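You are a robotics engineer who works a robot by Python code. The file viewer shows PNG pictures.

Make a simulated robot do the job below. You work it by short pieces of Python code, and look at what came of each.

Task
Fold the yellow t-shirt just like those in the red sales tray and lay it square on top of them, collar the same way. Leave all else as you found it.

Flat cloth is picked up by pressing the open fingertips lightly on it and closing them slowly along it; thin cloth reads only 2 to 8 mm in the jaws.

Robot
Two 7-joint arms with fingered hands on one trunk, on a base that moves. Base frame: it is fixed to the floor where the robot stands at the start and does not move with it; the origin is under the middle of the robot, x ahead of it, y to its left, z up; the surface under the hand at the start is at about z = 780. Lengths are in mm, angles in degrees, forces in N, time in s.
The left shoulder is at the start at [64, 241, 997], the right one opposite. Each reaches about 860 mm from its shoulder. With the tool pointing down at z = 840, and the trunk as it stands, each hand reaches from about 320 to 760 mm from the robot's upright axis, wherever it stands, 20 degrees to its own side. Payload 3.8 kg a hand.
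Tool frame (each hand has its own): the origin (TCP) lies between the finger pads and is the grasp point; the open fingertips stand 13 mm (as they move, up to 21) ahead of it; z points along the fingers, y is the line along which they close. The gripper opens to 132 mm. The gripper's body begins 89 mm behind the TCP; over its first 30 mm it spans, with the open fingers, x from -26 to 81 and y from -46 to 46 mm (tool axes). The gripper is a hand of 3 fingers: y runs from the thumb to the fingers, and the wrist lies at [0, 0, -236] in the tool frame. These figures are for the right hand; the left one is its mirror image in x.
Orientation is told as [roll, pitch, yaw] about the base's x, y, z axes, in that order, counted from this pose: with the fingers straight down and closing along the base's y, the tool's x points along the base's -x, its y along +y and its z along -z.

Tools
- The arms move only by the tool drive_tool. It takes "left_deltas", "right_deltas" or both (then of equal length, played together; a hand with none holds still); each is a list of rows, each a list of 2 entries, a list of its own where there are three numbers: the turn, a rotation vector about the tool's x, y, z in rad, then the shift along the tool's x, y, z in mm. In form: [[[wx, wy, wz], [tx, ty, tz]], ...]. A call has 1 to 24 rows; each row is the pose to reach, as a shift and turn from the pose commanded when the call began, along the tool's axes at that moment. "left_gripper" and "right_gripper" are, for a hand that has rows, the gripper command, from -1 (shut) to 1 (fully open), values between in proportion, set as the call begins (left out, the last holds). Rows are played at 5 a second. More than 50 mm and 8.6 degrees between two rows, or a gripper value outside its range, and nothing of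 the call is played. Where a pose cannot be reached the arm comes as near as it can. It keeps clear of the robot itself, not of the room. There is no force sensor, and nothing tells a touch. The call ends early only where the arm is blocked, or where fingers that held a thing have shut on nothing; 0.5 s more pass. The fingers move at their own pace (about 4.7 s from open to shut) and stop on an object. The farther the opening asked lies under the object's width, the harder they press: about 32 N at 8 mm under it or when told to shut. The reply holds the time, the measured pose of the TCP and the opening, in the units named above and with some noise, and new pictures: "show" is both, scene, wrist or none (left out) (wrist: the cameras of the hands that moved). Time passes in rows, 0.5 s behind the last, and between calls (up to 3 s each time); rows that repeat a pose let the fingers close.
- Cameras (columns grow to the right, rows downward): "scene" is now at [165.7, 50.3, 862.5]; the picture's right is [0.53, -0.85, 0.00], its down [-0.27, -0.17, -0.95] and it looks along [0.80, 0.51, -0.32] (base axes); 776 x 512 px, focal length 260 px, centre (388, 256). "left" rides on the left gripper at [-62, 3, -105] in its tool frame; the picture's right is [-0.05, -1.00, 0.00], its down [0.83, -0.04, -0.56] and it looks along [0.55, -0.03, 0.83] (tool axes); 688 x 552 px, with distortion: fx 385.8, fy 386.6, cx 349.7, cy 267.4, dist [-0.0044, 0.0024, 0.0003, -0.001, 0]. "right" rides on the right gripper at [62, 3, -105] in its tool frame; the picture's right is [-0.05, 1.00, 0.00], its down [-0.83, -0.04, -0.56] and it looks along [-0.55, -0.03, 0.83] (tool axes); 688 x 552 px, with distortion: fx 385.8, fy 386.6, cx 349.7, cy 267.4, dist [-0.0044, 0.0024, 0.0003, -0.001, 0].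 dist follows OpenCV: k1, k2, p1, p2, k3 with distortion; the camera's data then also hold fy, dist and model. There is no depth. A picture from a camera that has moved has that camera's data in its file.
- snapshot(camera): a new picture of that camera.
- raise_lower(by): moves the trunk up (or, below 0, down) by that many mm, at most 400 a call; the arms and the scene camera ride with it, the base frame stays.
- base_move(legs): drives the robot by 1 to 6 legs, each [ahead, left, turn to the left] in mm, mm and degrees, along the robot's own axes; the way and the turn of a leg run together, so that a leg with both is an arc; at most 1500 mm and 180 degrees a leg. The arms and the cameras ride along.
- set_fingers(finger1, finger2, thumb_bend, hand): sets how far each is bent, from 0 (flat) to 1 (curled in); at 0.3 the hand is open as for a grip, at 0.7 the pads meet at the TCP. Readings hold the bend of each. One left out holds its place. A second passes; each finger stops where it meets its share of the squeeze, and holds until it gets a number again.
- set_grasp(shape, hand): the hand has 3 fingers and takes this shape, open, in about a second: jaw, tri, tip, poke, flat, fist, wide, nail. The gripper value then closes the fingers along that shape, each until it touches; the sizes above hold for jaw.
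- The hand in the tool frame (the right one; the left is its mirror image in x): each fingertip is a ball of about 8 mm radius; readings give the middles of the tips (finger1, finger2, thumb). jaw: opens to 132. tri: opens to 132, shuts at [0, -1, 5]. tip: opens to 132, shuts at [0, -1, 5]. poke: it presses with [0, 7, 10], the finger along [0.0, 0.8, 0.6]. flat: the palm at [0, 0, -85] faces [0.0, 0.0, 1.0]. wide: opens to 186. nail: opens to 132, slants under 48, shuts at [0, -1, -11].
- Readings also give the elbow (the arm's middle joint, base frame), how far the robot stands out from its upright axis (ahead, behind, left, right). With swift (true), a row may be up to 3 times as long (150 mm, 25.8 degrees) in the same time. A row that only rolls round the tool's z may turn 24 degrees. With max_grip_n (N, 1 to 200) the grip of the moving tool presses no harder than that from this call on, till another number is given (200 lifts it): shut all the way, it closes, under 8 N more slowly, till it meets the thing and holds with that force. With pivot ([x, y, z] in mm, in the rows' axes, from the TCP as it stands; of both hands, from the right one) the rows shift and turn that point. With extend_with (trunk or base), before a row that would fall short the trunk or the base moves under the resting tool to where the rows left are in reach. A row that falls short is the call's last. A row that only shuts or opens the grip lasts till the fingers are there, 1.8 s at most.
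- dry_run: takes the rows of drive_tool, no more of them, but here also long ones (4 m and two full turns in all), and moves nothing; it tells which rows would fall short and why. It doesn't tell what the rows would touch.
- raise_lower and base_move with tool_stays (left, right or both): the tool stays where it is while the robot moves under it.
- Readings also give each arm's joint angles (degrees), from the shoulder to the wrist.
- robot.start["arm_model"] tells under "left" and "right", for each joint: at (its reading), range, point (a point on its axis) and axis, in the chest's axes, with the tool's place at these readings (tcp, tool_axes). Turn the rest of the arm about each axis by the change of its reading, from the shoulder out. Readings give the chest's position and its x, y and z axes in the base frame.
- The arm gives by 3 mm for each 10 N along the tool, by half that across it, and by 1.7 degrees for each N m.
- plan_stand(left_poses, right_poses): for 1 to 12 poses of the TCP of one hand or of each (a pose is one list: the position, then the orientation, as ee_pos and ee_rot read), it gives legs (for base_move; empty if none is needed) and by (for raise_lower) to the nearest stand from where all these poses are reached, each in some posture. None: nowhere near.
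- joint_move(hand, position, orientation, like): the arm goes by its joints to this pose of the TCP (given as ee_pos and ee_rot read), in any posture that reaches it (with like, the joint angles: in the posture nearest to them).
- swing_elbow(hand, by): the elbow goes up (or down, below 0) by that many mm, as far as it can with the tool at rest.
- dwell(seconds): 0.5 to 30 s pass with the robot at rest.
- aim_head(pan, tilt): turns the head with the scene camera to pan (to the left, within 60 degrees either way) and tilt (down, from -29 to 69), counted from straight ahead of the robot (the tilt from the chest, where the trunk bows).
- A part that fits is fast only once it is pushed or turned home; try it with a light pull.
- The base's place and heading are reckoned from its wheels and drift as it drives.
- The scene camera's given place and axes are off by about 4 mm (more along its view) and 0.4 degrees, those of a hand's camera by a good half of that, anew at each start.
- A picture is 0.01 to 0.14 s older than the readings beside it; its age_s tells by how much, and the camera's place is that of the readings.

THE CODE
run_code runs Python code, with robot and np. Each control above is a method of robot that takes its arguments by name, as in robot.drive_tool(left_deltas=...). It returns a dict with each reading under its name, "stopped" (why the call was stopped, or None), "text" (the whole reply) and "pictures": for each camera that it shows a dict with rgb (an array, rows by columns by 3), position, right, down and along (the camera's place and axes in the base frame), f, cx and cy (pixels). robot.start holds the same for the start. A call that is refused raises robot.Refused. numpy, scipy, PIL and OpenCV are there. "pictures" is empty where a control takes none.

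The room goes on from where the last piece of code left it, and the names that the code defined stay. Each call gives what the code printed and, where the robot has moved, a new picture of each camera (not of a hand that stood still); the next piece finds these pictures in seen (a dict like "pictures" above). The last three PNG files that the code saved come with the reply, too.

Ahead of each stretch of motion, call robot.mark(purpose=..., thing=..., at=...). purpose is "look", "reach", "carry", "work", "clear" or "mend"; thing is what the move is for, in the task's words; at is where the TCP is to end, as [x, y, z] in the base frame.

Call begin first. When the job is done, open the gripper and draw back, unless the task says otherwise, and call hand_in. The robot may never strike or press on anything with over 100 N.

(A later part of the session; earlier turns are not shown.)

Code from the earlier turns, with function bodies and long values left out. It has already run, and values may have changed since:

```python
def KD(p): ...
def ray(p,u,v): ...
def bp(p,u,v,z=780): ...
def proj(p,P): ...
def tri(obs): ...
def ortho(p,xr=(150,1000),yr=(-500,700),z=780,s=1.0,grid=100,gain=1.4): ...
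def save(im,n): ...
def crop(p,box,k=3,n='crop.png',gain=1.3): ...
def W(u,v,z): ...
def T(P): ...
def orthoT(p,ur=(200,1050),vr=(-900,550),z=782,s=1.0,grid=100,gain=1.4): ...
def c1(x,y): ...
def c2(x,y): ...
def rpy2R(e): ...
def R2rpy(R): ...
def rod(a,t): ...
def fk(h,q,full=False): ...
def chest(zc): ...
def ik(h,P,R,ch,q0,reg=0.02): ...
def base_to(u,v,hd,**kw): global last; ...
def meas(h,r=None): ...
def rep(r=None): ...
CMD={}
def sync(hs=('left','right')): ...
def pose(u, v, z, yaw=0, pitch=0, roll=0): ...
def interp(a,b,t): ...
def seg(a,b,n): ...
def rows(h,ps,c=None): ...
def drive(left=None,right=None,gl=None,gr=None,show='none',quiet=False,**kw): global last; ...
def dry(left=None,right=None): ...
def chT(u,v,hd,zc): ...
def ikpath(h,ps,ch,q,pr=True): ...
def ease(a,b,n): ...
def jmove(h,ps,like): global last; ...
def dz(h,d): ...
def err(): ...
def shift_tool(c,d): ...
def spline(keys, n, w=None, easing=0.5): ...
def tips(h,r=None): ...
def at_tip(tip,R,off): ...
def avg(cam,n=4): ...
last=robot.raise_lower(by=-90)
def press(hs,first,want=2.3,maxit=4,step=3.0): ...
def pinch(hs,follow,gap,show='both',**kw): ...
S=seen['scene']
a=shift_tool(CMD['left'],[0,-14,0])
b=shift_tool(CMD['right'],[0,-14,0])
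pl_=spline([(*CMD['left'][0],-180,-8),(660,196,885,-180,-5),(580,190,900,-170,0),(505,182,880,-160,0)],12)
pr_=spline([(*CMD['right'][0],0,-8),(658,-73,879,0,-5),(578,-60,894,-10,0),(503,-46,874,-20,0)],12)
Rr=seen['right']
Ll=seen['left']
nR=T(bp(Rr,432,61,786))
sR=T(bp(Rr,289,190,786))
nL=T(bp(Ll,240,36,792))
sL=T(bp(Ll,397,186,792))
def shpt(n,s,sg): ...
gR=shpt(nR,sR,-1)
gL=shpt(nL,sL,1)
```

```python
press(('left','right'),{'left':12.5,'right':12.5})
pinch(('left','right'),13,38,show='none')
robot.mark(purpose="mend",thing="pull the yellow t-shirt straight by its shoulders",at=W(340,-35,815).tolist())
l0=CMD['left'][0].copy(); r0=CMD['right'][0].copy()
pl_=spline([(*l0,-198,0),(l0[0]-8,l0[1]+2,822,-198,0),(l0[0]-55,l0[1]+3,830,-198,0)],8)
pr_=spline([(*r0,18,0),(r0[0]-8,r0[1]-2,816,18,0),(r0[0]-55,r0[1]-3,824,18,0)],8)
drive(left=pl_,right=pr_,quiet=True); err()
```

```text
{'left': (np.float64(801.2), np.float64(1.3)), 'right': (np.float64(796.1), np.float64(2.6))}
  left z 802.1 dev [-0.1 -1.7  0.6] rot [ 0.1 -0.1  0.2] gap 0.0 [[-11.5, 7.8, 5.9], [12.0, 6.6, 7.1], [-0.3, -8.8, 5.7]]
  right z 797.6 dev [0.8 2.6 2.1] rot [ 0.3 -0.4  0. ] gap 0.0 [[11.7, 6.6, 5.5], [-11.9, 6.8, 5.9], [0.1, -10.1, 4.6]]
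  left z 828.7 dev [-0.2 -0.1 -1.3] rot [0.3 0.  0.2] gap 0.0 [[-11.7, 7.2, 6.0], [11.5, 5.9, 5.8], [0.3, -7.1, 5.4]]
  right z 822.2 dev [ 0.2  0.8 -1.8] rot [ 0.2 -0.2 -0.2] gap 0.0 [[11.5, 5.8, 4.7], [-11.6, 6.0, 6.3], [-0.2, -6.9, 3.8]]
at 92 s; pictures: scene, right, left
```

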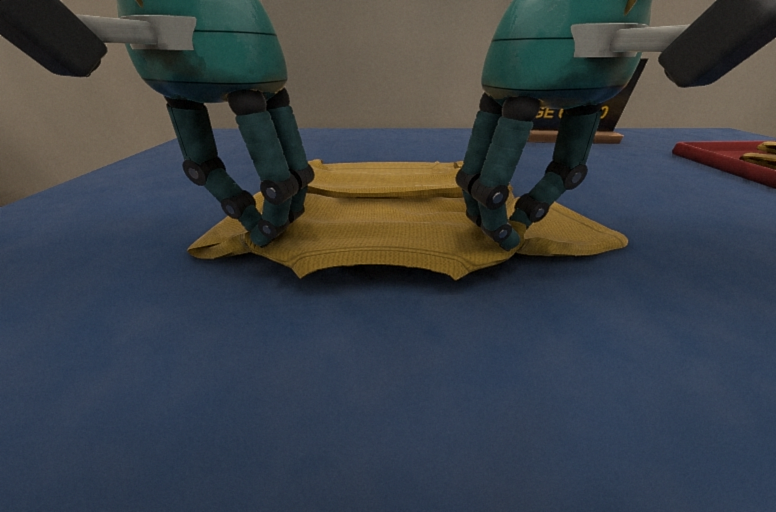

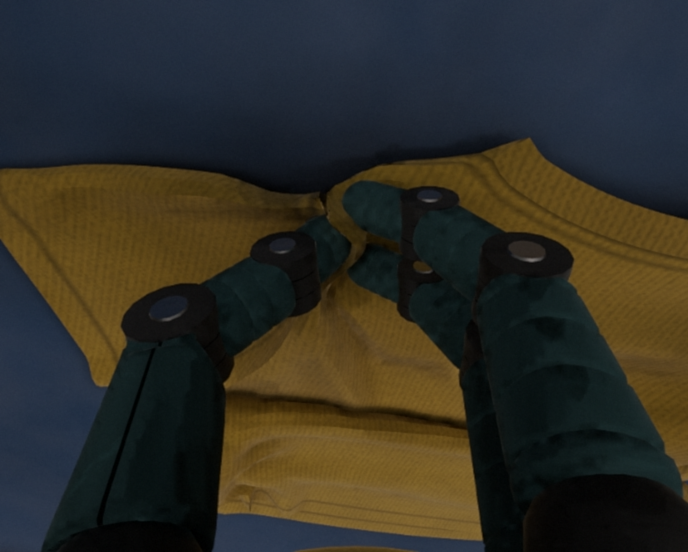

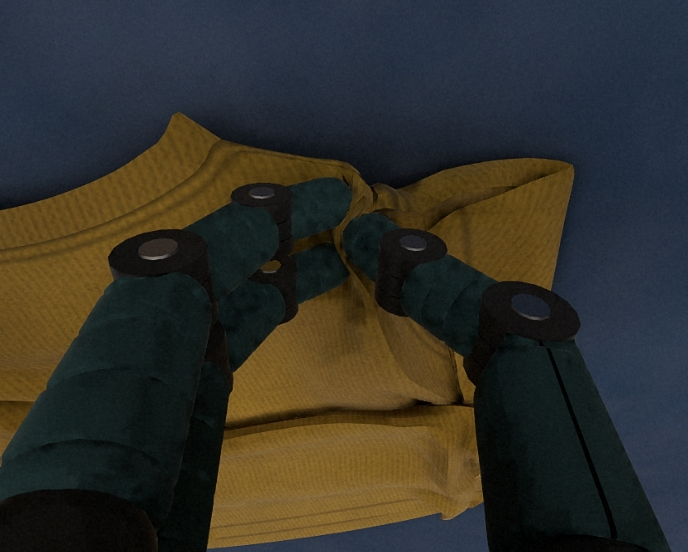

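```python
Rr=seen['right'];Ll=seen['left'];S=seen['scene']
print('hem',T(bp(Rr,400,529,786)),T(bp(Ll,300,541,792)),'fold',T(bp(Rr,350,413,790)),T(bp(Ll,330,412,796)),'neck',T(bp(S,300,279,795)))
save(np.hstack([orthoT(Ll,ur=(380,840),vr=(60,320),z=792,s=2.2,grid=50,gain=1.9),orthoT(Rr,ur=(380,840),vr=(-200,60),z=787,s=2.2,grid=50,gain=1.9)]),'a.png')
```

```text
hem [715.33  76.16 786.  ] [739.57  43.95 792.  ] fold [576.03  -2.27 790.  ] [577.03 117.82 796.  ] neck [412.81 131.54 795.  ]
at 92 s; pictures: a.png
```

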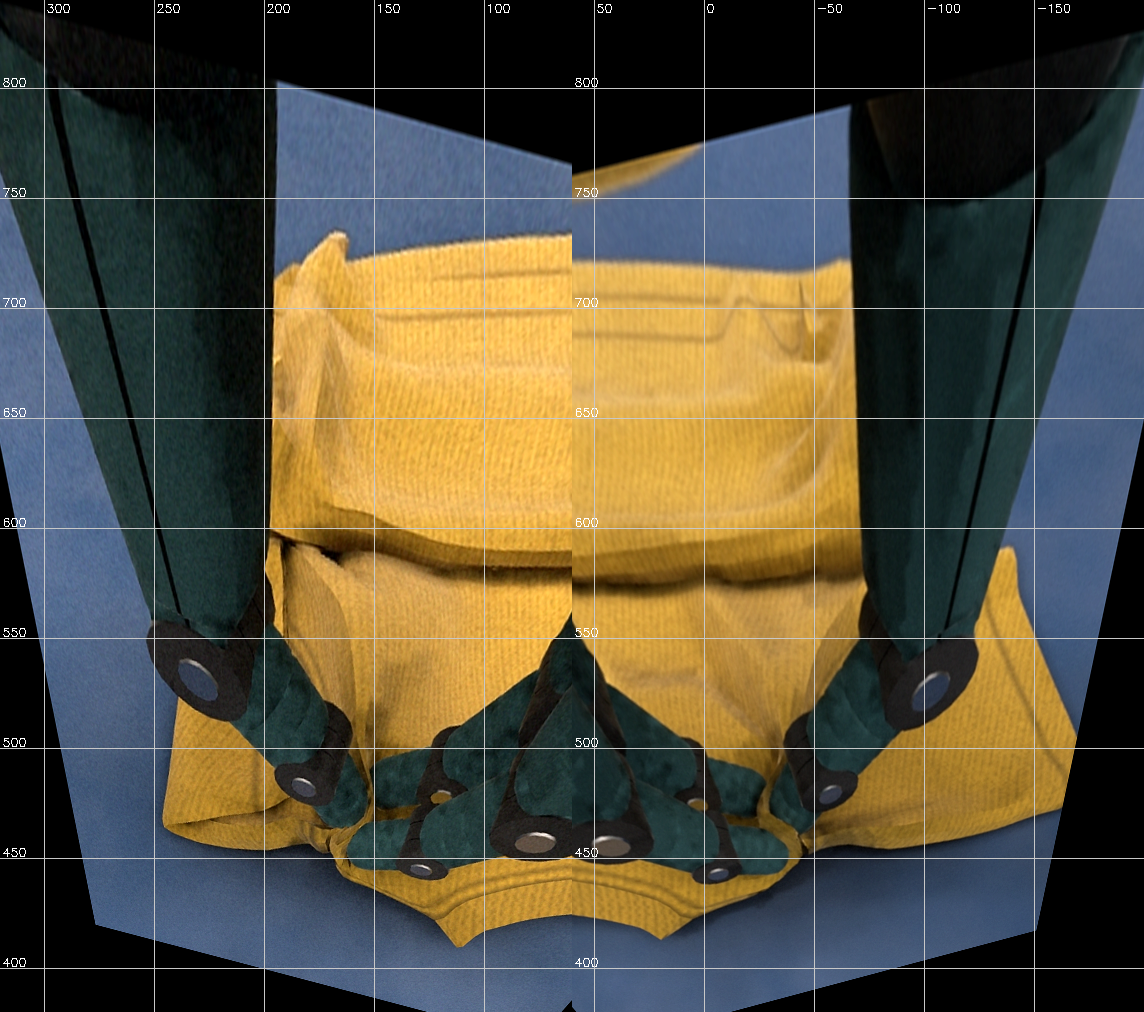

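```python
base_to(-30,65,0); rep(); sync()
```

```text
base [-32.85  64.88] -0.1999999999999993 None t 96.7
left [335.6 160.3 828.5] [ -0.3  -0.1 161.8] gap 0.0 q [94.1, 54.7, -64.8, 128.9, 83.8, -94.3, -13.9] elb [ 329.  458. 1047.]
right [331.8 -36.7 822.5] [ 0.2 -0.2 17.5] gap 0.0 q [92.4, 55.2, -64.4, 129.8, 82.5, -93.9, -13.9] elb [ 322. -336. 1041.]
t 96.7 stopped None chest [   1.   65. 1087.] head [0.0, 38.0]
at 97 s; pictures: scene, right, left
```

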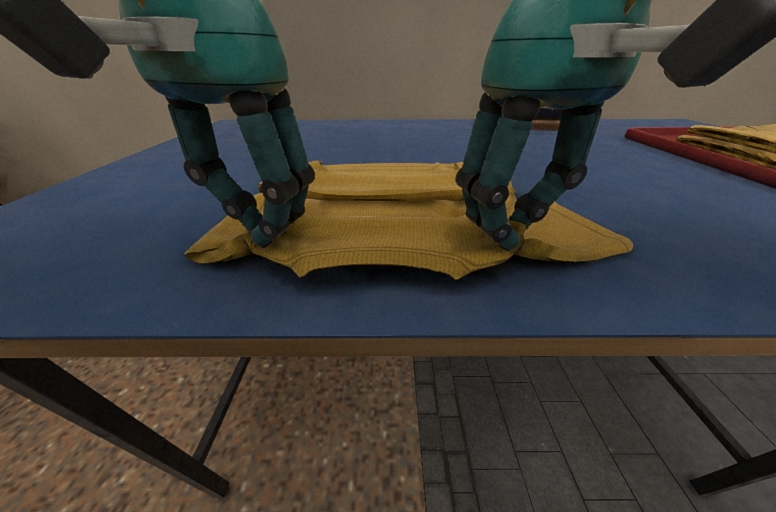

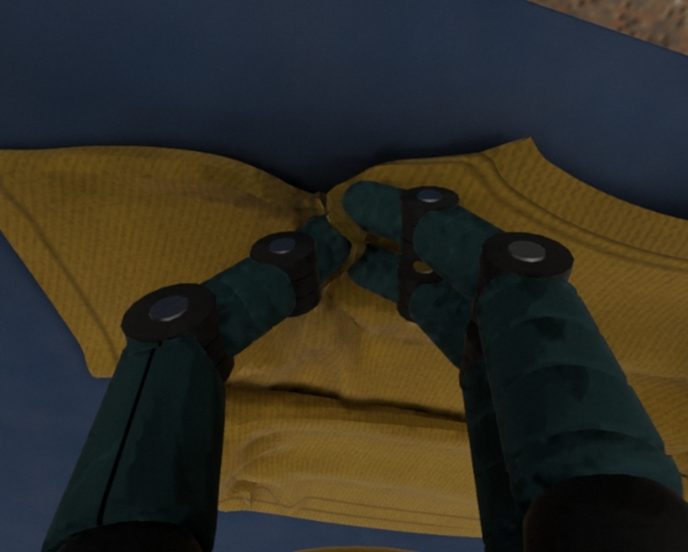

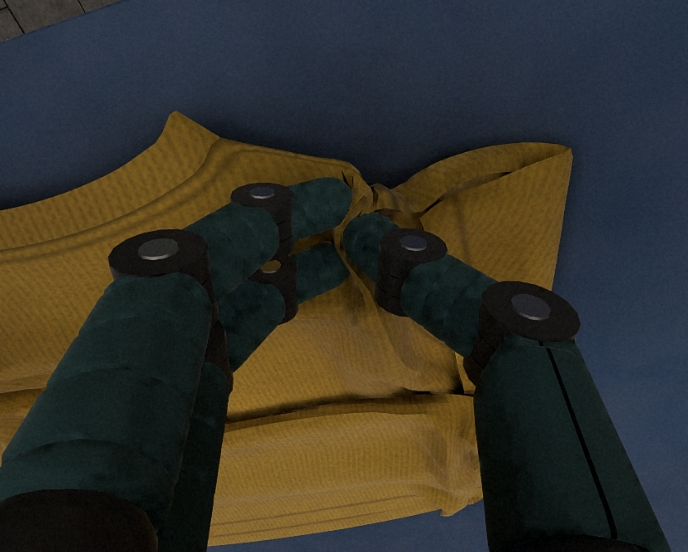

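```python
def unpinch(hs,follow,gap,show='none'):
    n=int(np.ceil(gap/5.6)); a={}
    for h in hs: a[h]=seg(CMD[h],shift_tool(CMD[h],[0,-follow,0]),n)
    drive(**a,gl=gap if 'left' in hs else None,gr=gap if 'right' in hs else None,quiet=True,show=show)
l0=CMD['left'][0].copy(); r0=CMD['right'][0].copy()
drive(left=ease(CMD['left'],pose(l0[0]-4,l0[1],802,-198),5),right=ease(CMD['right'],pose(r0[0]-4,r0[1],796.5,18),5),quiet=True); err()
robot.mark(purpose="clear",thing="shoulders of the yellow t-shirt",at=W(330,-55,880).tolist())
unpinch(('left','right'),16,44)
robot.mark(purpose="reach",thing="hem corners of the yellow t-shirt",at=W(540,-70,900).tolist())
pl_=spline([(*CMD['left'][0],-198,0),(345,178,860,-196,0),(430,188,915,-188,0),(500,195,925,-180,0)],11)
pr_=spline([(*CMD['right'][0],18,0),(341,-54,854,16,0),(428,-64,909,8,0),(498,-70,919,0,0)],11)
drive(left=pl_,right=pr_)
```

```text
left z 802.3 dev [ 0.3 -0.   0.3] rot [-0.2  0.1 -0.1] gap 0.0 [[-11.7, 7.2, 6.0], [11.5, 5.9, 5.8], [0.3, -7.1, 5.4]]
  right z 797.4 dev [0.  0.4 0.9] rot [ 0.3 -0.1  0. ] gap 0.0 [[11.5, 5.8, 4.7], [-11.6, 6.0, 6.3], [-0.2, -6.9, 3.8]]
left [500.2 195.4 924.7] [  0.   0. 180.] gap 45.1 q [105.4, 54.8, -60.2, 93.6, 91.7, -100.9, -27.3] elb [ 340.  441. 1104.]
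right [497.8 -70.1 917.8] [ 0.   0.3 -0.1] gap 44.0 q [104.1, 54.4, -59.4, 93.9, 90.9, -101.0, -27.6] elb [ 336. -315. 1097.]
t 103.2 stopped None chest [   2.   65. 1088.] head [0.0, 38.0]
at 103 s; pictures: scene, right, left
```

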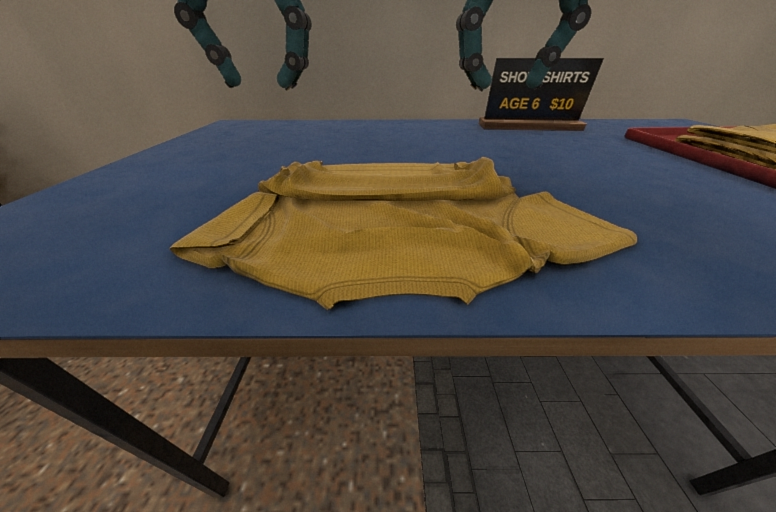

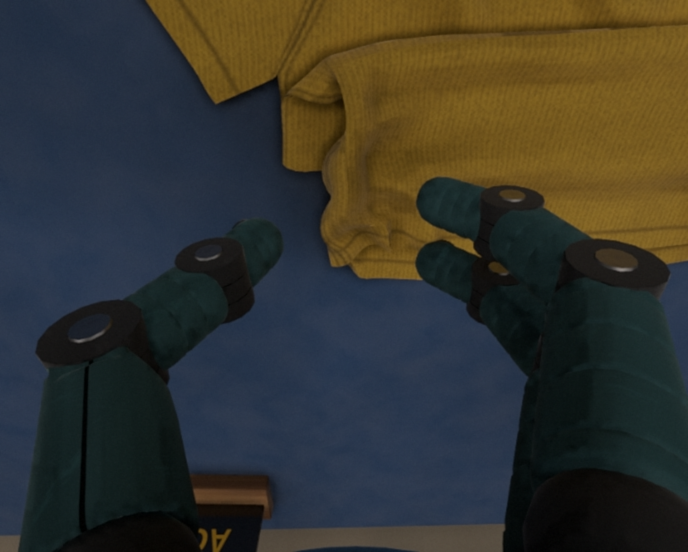

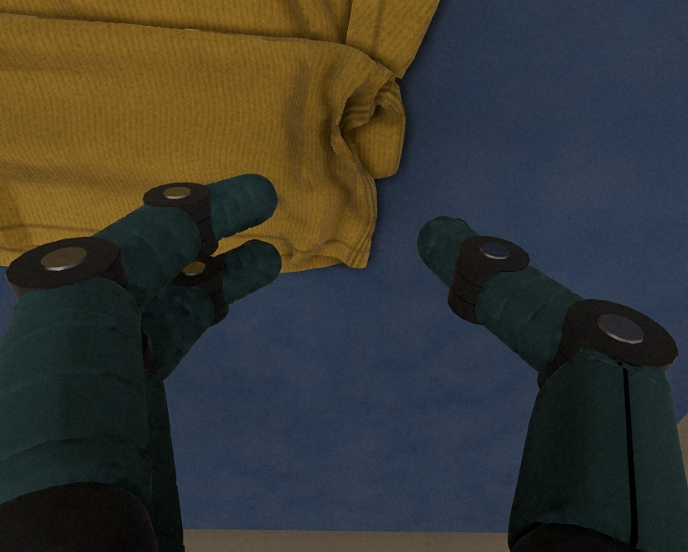

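```python
Rr=avg('right',3);Ll=avg('left',3);S=avg('scene',3)
save(np.hstack([orthoT(Ll,ur=(420,660),vr=(80,280),z=794,s=3.5,grid=50,gain=1.9),orthoT(Rr,ur=(420,660),vr=(-150,50),z=788,s=3.5,grid=50,gain=1.9)]),'a.png')
crop(S,(150,140,660,320),2.8,'b.png',1.6)
crop(Rr,(270,150,470,300),6,'c.png',1.9)
```

```text
at 103 s; pictures: a.png, b.png, c.png
```

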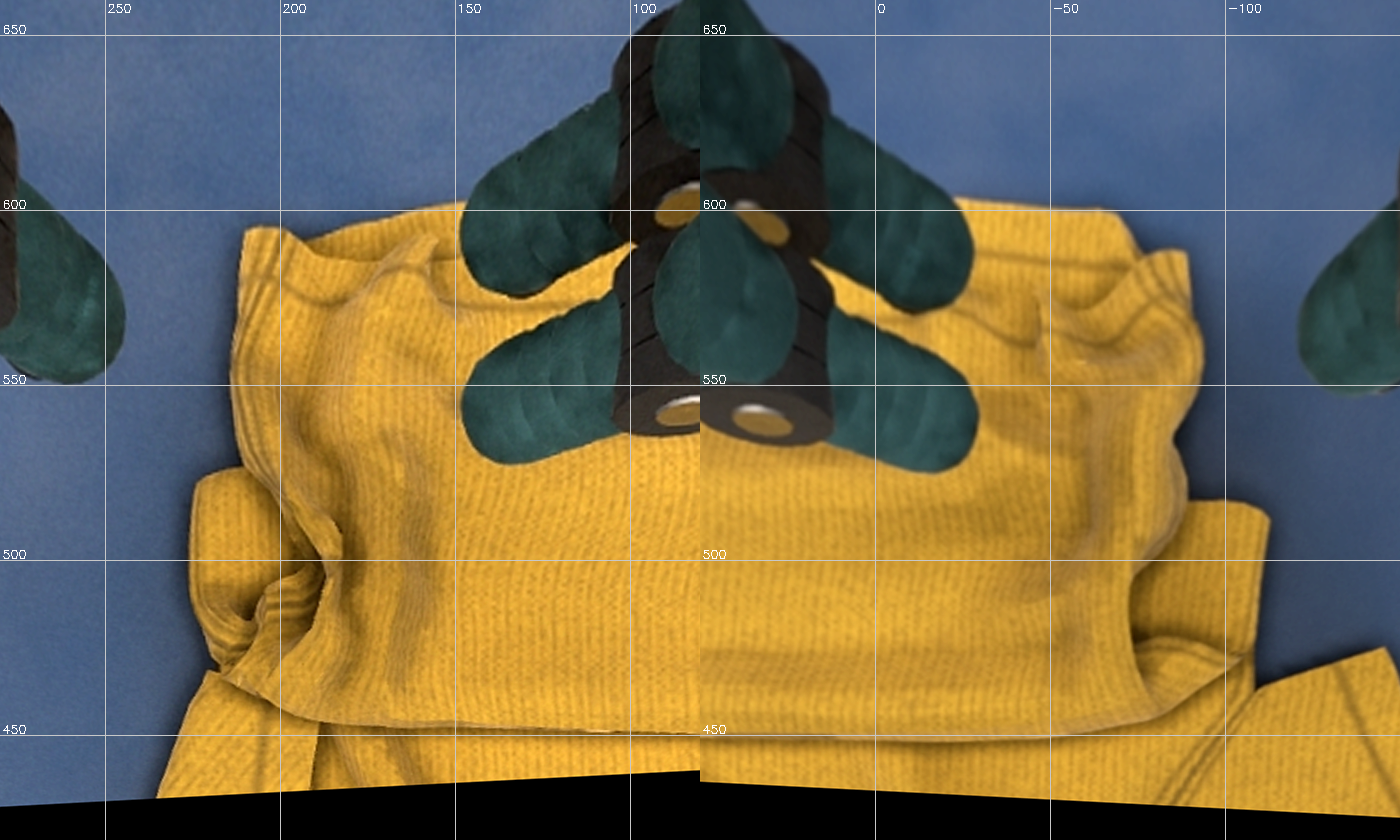

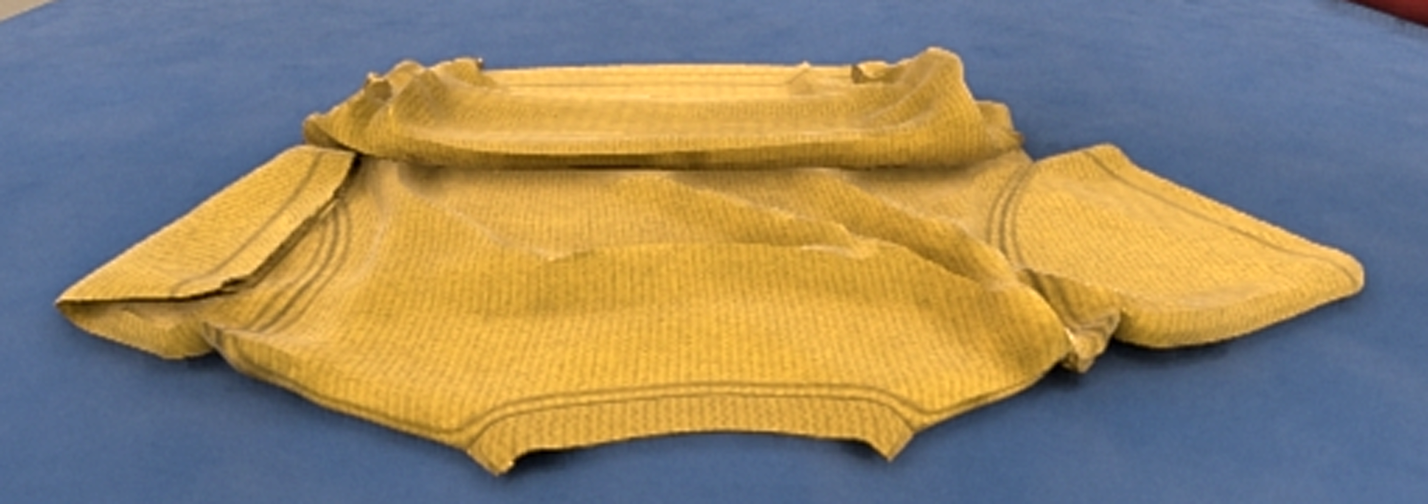

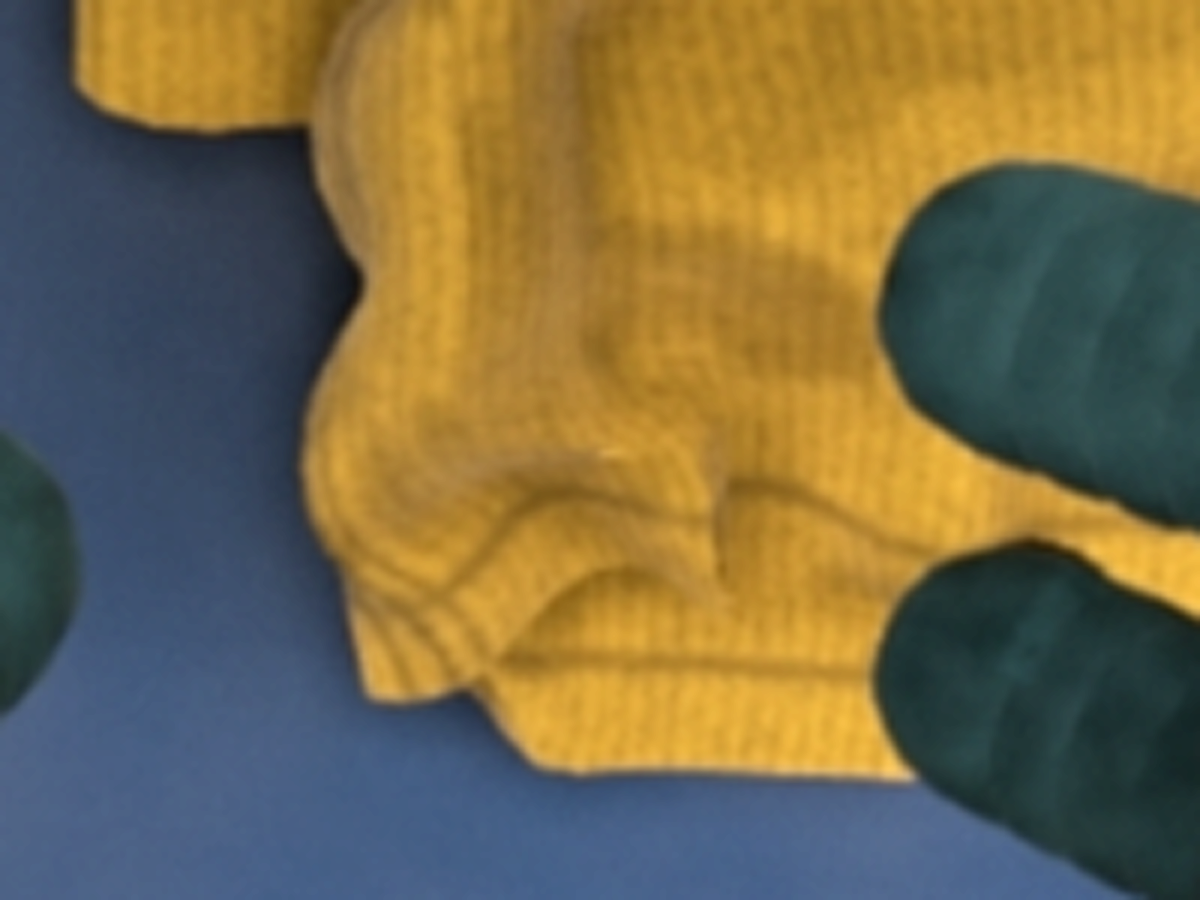

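```python
robot.mark(purpose="reach",thing="hem corners of the yellow t-shirt",at=W(562,-82,797).tolist())
pl_=spline([(*CMD['left'][0],-180,0),(550,201,860,-115,0),(567,202,816,-90,0)],15,easing=0.2)
pr_=spline([(*CMD['right'][0],0,0),(546,-79,854,-65,0),(562,-82,810,-90,0)],15,easing=0.2)
drive(left=pl_,right=pr_,gl=30,gr=30,quiet=True); err()
```

```text
left z 815.5 dev [ 0.9  0.  -0.5] rot [-0.   0.1  0.1] gap 28.6 [[-11.7, 21.3, 5.1], [12.1, 22.2, 4.5], [0.1, -23.5, 3.5]]
  right z 809.2 dev [-0.3  0.1 -0.8] rot [-0.1  0.1 -0.2] gap 30.0 [[12.3, 22.5, 5.6], [-11.2, 22.9, 5.0], [0.9, -23.7, 4.5]]
at 107 s; pictures: scene, right, left
```

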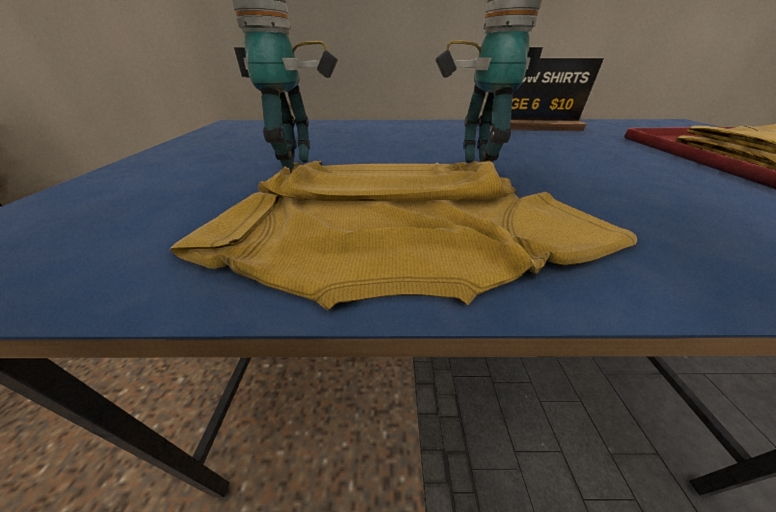

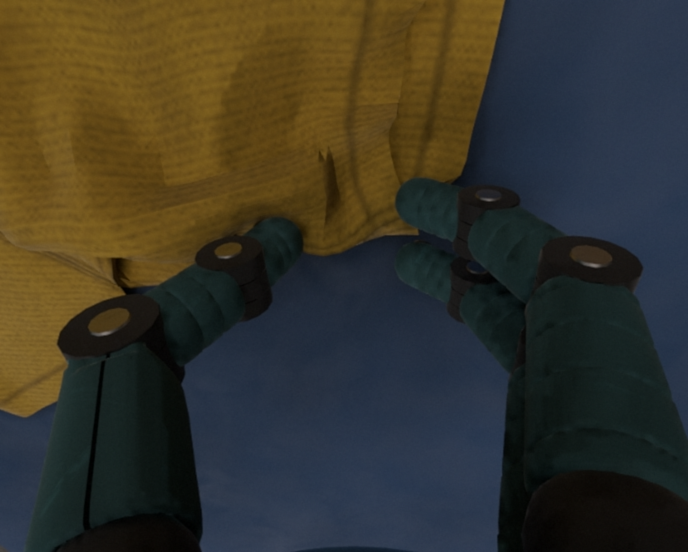

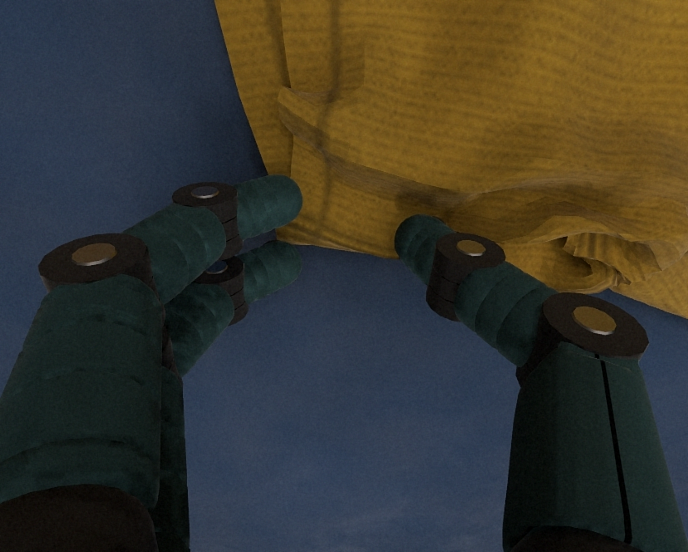

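```python
def press2(tg,want=2.5,maxit=4,step=3.0,n=3):
    hs=list(tg); base={h:meas(h)[0][2]-CMD[h][0][2] for h in hs}
    for i in range(maxit):
        drive(**{h:seg(CMD[h],tg[h],n) for h in hs},quiet=True); n=1
        give={h:meas(h)[0][2]-CMD[h][0][2]-base[h] for h in hs}
        print({h:(round(float(meas(h)[0][2]),1),round(float(give[h]),1)) for h in hs})
        if all(want-1.1<give[h]<want+2.2 for h in hs): break
        tg={h:dz(h,(-step if give[h]<0.7 else give[h]-want)) for h in hs}
press2({'left':pose(565,202,800,-90),'right':pose(558,-82,794.5,-90)})
pinch(('left','right'),0,30,show='none')
robot.mark(purpose="mend",thing="draw the cross fold out of the yellow t-shirt",at=W(760,-105,805).tolist())
pl_=spline([(*CMD['left'][0],-90,0),(568,206,840,-90,-3),(590,218,900,-90,-10)],9)
pr_=spline([(*CMD['right'][0],-90,0),(563,-85,834,-90,-3),(586,-94,894,-90,-10)],9)
drive(left=pl_,right=pr_,quiet=True); err()
```

```text
{'left': (803.3, 3.8), 'right': (796.6, 2.9)}
  left z 803.0 dev [ 0.3 -0.5  3. ] rot [-0.2 -0.2  0. ] gap 0.0 [[-11.8, 4.1, 5.5], [11.6, 1.7, 4.7], [-0.2, -9.7, 3.5]]
  right z 796.8 dev [0.1 0.4 2.3] rot [-0.1 -0.   0. ] gap 0.0 [[12.5, 4.4, 5.0], [-11.9, 4.0, 5.1], [0.1, -9.0, 3.6]]
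  left z 899.9 dev [ 0.4 -0.3 -0.1] rot [ 0.   0.2 -0. ] gap 0.0 [[-11.8, 4.1, 5.5], [11.8, 1.9, 5.4], [-0.3, -9.1, 4.5]]
  right z 893.9 dev [-0.   0.6 -0.1] rot [0.2 0.1 0. ] gap 0.0 [[12.3, 2.6, 4.7], [-11.9, 4.0, 5.1], [0.1, -9.0, 3.6]]
at 114 s; pictures: scene, right, left
```

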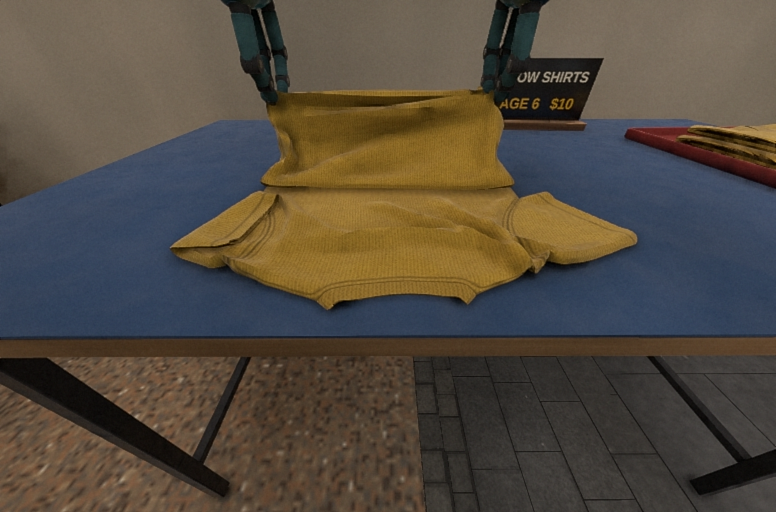

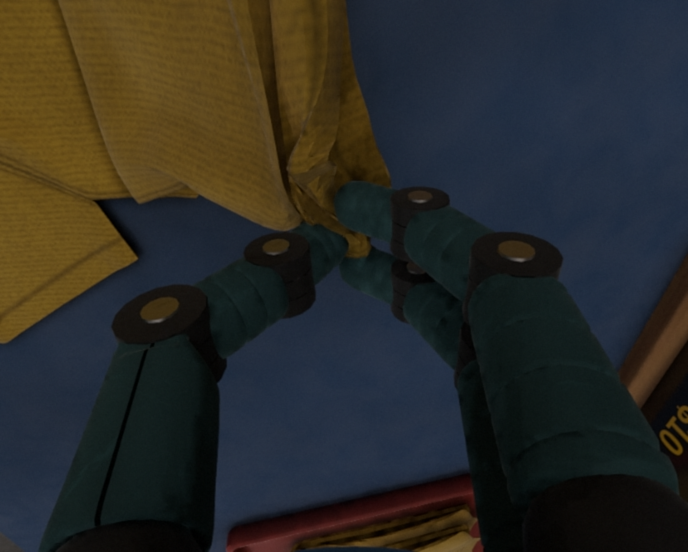

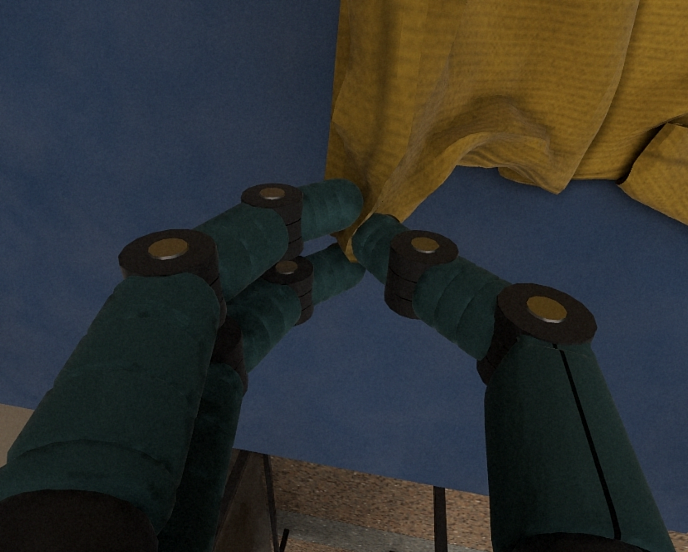

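```python
base_to(72,65,0); sync(); print(CMD['left'][0],CMD['right'][0])
l0=CMD['left'][0].copy(); r0=CMD['right'][0].copy()
pl_=spline([(*l0,-90,-10),(735,l0[1]+4,872,-90,-13),(757,l0[1]+6,835,-90,-15)],8)
pr_=spline([(*r0,-90,-10),(731,r0[1]-4,866,-90,-13),(753,r0[1]-6,829,-90,-15)],8)
drive(left=pl_,right=pr_,quiet=True); err()
```

```text
base [69.67 63.92] 0.0 None t 115.8
[699.03 219.57 898.9 ] [695.28 -91.75 892.8 ]
  left z 835.7 dev [-0.3 -0.6  0.7] rot [-0.1  0.2  0.2] gap 0.0 [[-11.8, 4.1, 5.5], [11.8, 1.9, 5.4], [-0.3, -9.1, 4.5]]
  right z 830.0 dev [ 0.3 -0.3  1. ] rot [ 0.  -0.2  0.2] gap 0.0 [[12.3, 2.6, 4.7], [-11.9, 4.0, 5.1], [0.1, -9.0, 3.6]]
at 118 s; pictures: scene, right, left
```

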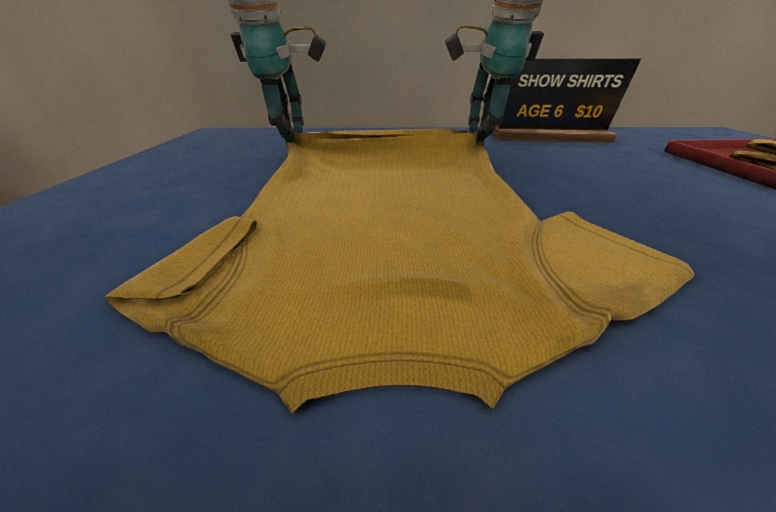

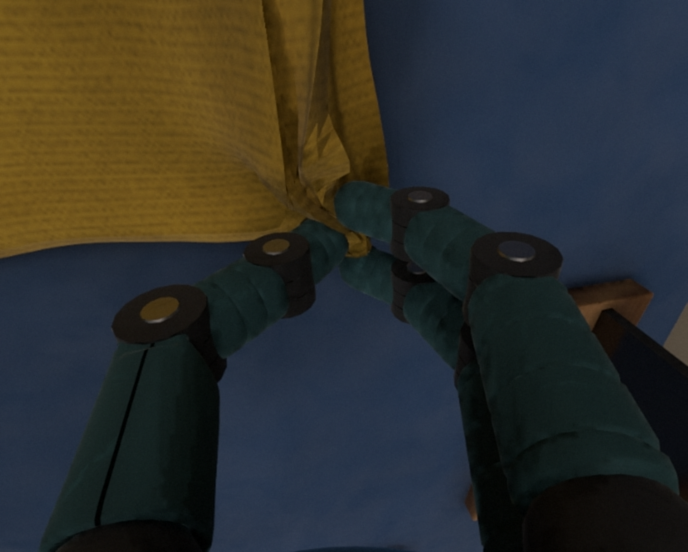

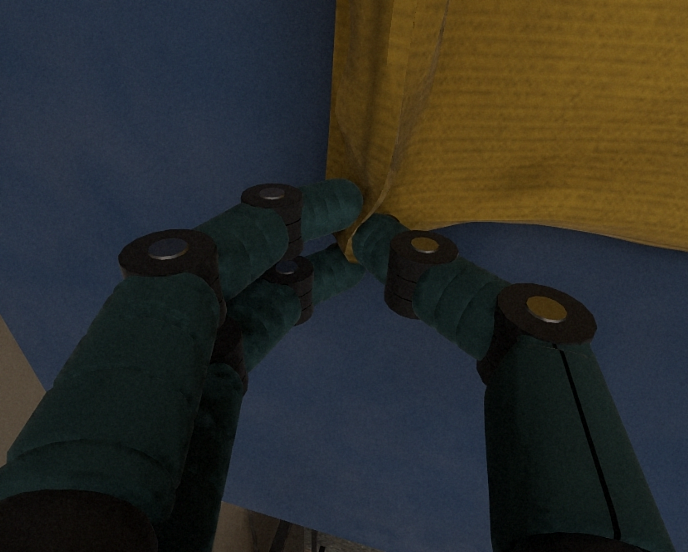

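```python
l0=CMD['left'][0].copy(); r0=CMD['right'][0].copy()
drive(left=ease(CMD['left'],pose(l0[0]+5,l0[1]+3,806,-90,-10),5),right=ease(CMD['right'],pose(r0[0]+5,r0[1]-3,799,-90,-10),5),quiet=True); err()
robot.mark(purpose="clear",thing="right hem corner of the yellow t-shirt",at=W(700,-120,900).tolist())
drive(right=seg(CMD['right'],(CMD['right'][0]+[12,0,3],CMD['right'][1]),5),gr=30,quiet=True)
drive(right=spline([(*CMD['right'][0],-90,-10),(760,-108,850,-85,-8),(680,-90,915,-60,-3),(580,-40,950,-35,0)],12),quiet=True)
S=avg('scene',3); print(T(S['position']))
save(orthoT(S,ur=(270,850),vr=(-240,360),z=783,s=2,grid=50,gain=1.6),'a.png')
```

```text
left z 807.6 dev [-0.3 -1.1  1.6] rot [ 0.1 -0.1  0.1] gap 0.0 [[-11.8, 4.1, 5.5], [11.8, 1.9, 5.4], [-0.3, -9.1, 4.5]]
  right z 800.0 dev [-0.1  0.4  1. ] rot [0.4 0.  0. ] gap 0.0 [[12.3, 2.6, 4.7], [-11.9, 4.0, 5.1], [0.1, -9.0, 3.6]]
[257.06  64.55 930.4 ]
at 124 s; pictures: scene, right, left, a.png
```

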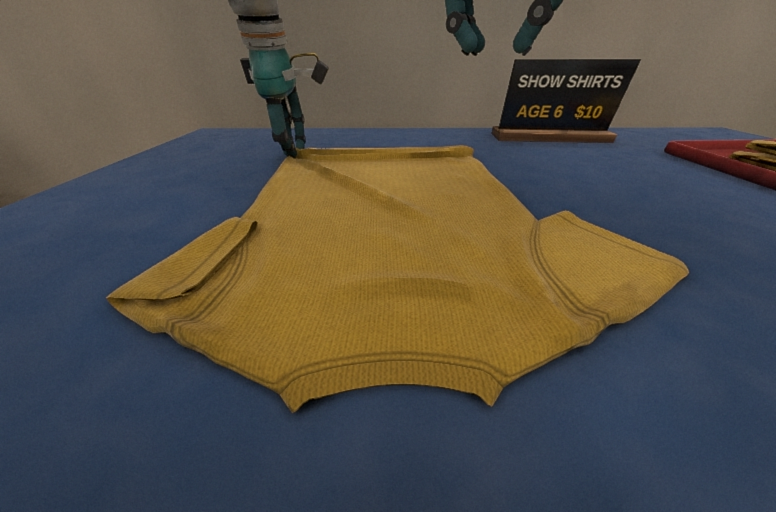

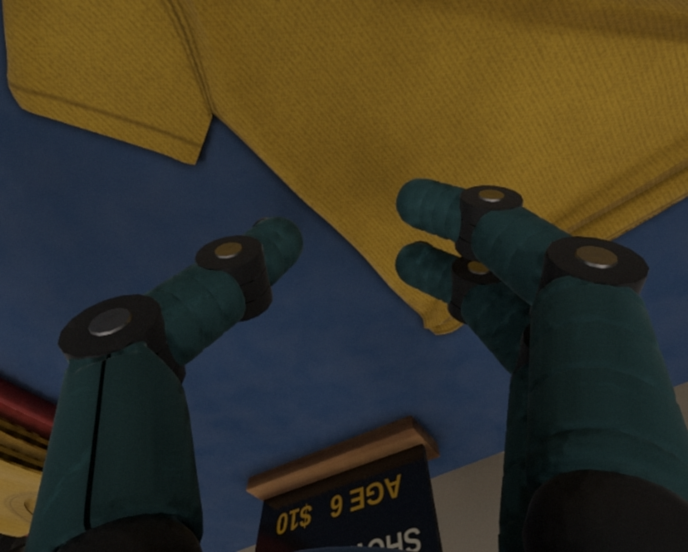

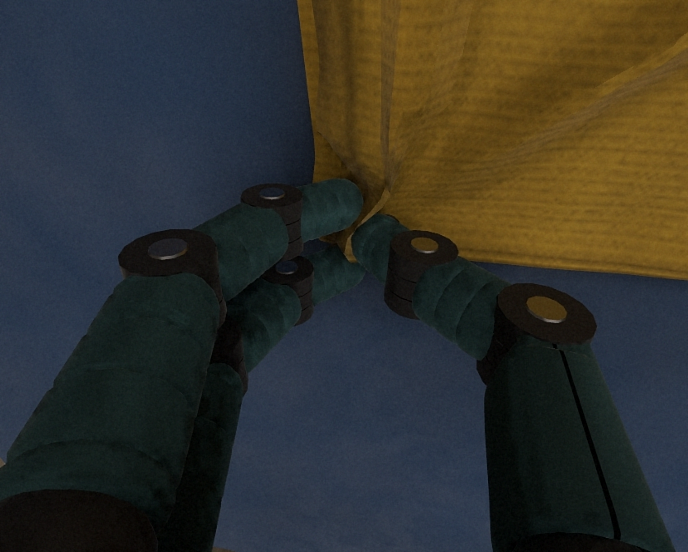

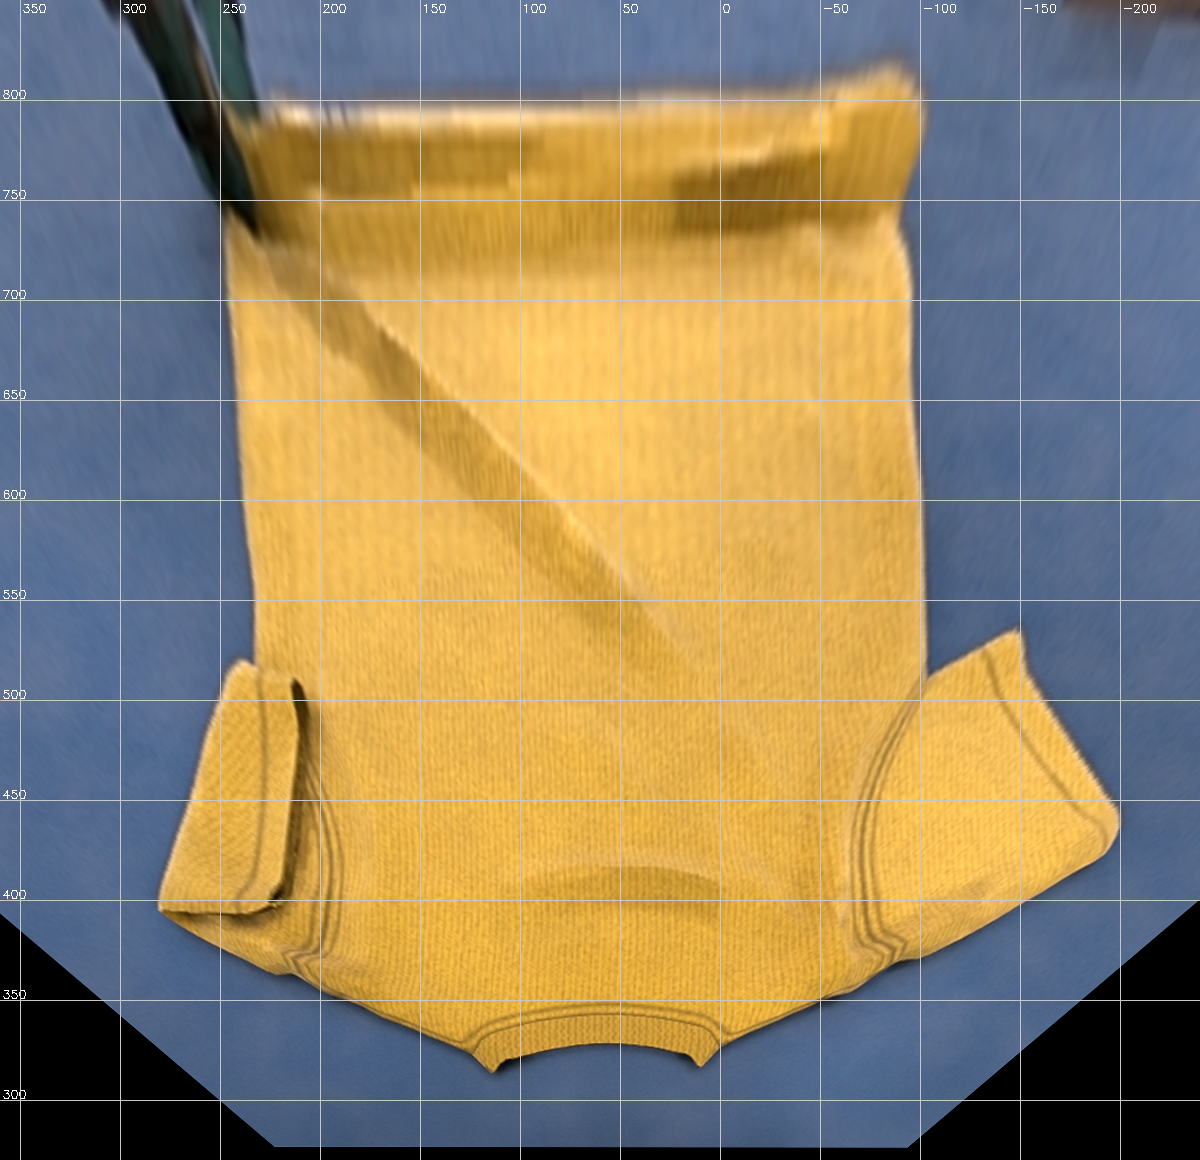

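```python
def segdist(a,b,c,d):
    t=np.linspace(0,1,15)[:,None]; A=a+(b-a)*t; B=c+(d-c)*t
    return np.linalg.norm(A[:,None]-B[None],axis=2).min()
def armpts(h,q,ch):
    p,R,pts=fk(h,q,True); return [ch[0]+ch[1]@x for x in (pts[1],pts[3],pts[5],p)]
def check(base,L,Rr_,zc=1088,ql=None,qr=None):
    ch=chT(*base,zc); ql=np.array(ql if ql is not None else last['left_joint angles']); qr=np.array(qr if qr is not None else last['right_joint angles']); out=[]
    for a,b in zip(L,Rr_):
        ql,e1=ik('left',*a,ch,ql,0.05); qr,e2=ik('right',*b,ch,qr,0.05)
        A=armpts('left',ql,ch);B=armpts('right',qr,ch)
        d=min(segdist(A[i],A[i+1],B[j],B[j+1]) for i in range(3) for j in range(3))
        out.append((round(e1),round(e2),round(d),int(ql[3]),int(qr[3])))
    print(base,out)
L=[pose(762,228,806,-90,-10),pose(762,165,860,-90,-14,20),pose(762,112,815,-90,-18,40)]
Rr_=[pose(425,222,800,0),pose(445,170,935,0),pose(450,8,805,0)]
print(pose(0,0,0,-90,-18,40)[1][:,2])
for b in ((60,150,-30),(60,110,-35),(70,90,-40),(70,64,-40),(70,64,-45),(70,30,-45)): check(b,L,Rr_)
print('right flap')
L=[pose(765,-90,802,-180,0),pose(765,-30,860,-180,-10,-20),pose(765,25,815,-180,-10,-40)]
Rr_=[pose(460,-170,797,0),pose(460,-30,935,0),pose(460,110,810,0,0,-0)]
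for b in ((70,64,-45),(70,30,-45),(70,0,-45),(70,30,-50)): check(b,L,Rr_)
```

```text
[ 0.31  0.61 -0.73]
(60, 150, -30) [(0, 0, 177, 83, 73), (0, 0, 167, 74, 77), (0, 0, 182, 49, 93)]
(60, 110, -35) [(0, 0, 148, 90, 59), (0, 0, 142, 86, 65), (0, 0, 199, 69, 85)]
(70, 90, -40) [(0, 21, 130, 96, 63), (0, 0, 119, 96, 59), (0, 0, 211, 82, 82)]
(70, 64, -40) [(0, 38, 122, 96, 64), (0, 0, 105, 98, 52), (0, 0, 210, 86, 79)]
(70, 64, -45) [(0, 55, 108, 99, 68), (0, 1, 91, 102, 47), (0, 0, 205, 91, 74)]
(70, 30, -45) [(0, 78, 94, 98, 70), (0, 20, 79, 103, 50), (0, 0, 186, 95, 70)]
right flap
(70, 64, -45) [(0, 0, 299, 62, 78), (0, 0, 269, 94, 74), (0, 0, 179, 96, 55)]
(70, 30, -45) [(0, 0, 300, 68, 78), (0, 0, 246, 96, 71), (0, 17, 161, 96, 57)]
(70, 0, -45) [(0, 0, 299, 73, 78), (0, 0, 225, 98, 67), (1, 35, 145, 96, 60)]
(70, 30, -50) [(0, 0, 303, 75, 72), (0, 0, 228, 100, 65), (1, 34, 142, 99, 61)]
at 124 s; pictures: none, as the robot has not moved
```

```python
robot.mark(purpose="reach",thing="left cuff of the yellow t-shirt",at=W(425,222,800).tolist())
base_to(60,150,-30,tool_stays='left'); rep(); sync(('right',))
pl=meas('left'); print(pl[0]-CMD['left'][0])
p0=CMD['right'][0]; y0=R2rpy(CMD['right'][1])[2]; print(p0,y0)
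pr_=spline([(*p0,y0,0),(420,20,935,-35,0),(415,170,900,-10,0),(418,215,865,0,0)],14)
dry(right=pr_)
```

```text
base [ 60.23 159.08] -30.0 None t 128.4
left [761.  232.1 807.1] [ 10.1   0.  -90.2] gap 0.0 q [78.4, 81.4, -56.2, 90.5, 80.2, -78.0, 59.5] elb [ 538.  468. 1076.]
right [ 448.4 -189.6  950.2] [  0.2  -0.1 -65.1] gap 31.1 q [109.1, 53.5, -60.3, 98.1, 95.2, -102.2, 14.8] elb [ 206. -352. 1120.]
t 128.4 stopped None chest [  94.  136. 1088.] head [0.0, 38.0]
[-1.03  3.54  1.1 ]
[ 448.38 -189.62  950.2 ] -65.10000000000001
every row is in reach
right fingertips at the last pose, as now bent (base frame): [[278.0, 380.0, 860.0], [300.0, 390.0, 860.0], [307.0, 342.0, 861.0]]
at 128 s; pictures: scene, right, left
```

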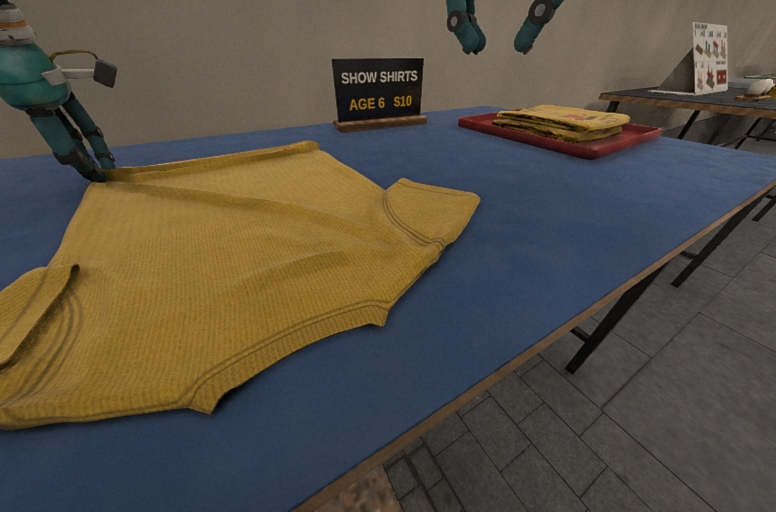

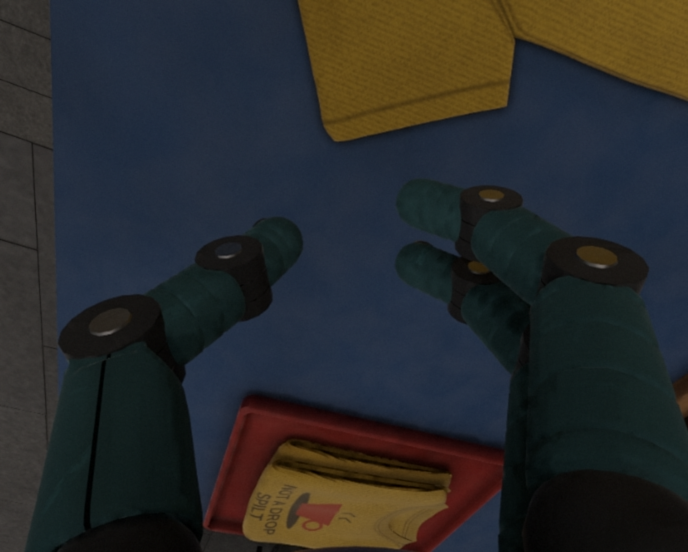

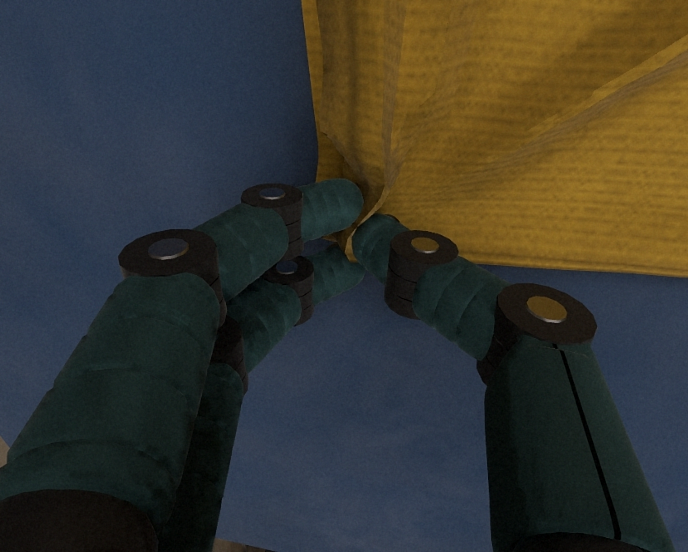

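```python
sync()
last=robot.aim_head(pan=32,tilt=32); S=last['pictures']['scene']
save(orthoT(S,ur=(270,850),vr=(-240,360),z=779,s=2,grid=50,gain=1.6),'a.png'); S6=S
drive(right=pr_,gr=28,show='wrist'); Rr=last['pictures']['right']; R6=Rr
save(orthoT(Rr,ur=(340,560),vr=(120,320),z=790,s=4,grid=25,gain=1.9),'b.png')
```

```text
left [761.  232.7 806.7] [ 10.1   0.1 -90.2] gap 0.0 q [78.3, 81.3, -56.3, 90.4, 80.1, -77.9, 59.5] elb [ 539.  468. 1076.]
right [418.4 214.9 864.7] [-0.1 -0.1 -0.1] gap 28.4 q [121.6, -2.2, -73.0, 83.3, 89.5, -90.7, -9.1] elb [ 341.  -74. 1098.]
t 133.0 stopped None chest [  94.  136. 1088.] head [32.0, 32.0]
at 133 s; pictures: scene, right, a.png, b.png
```

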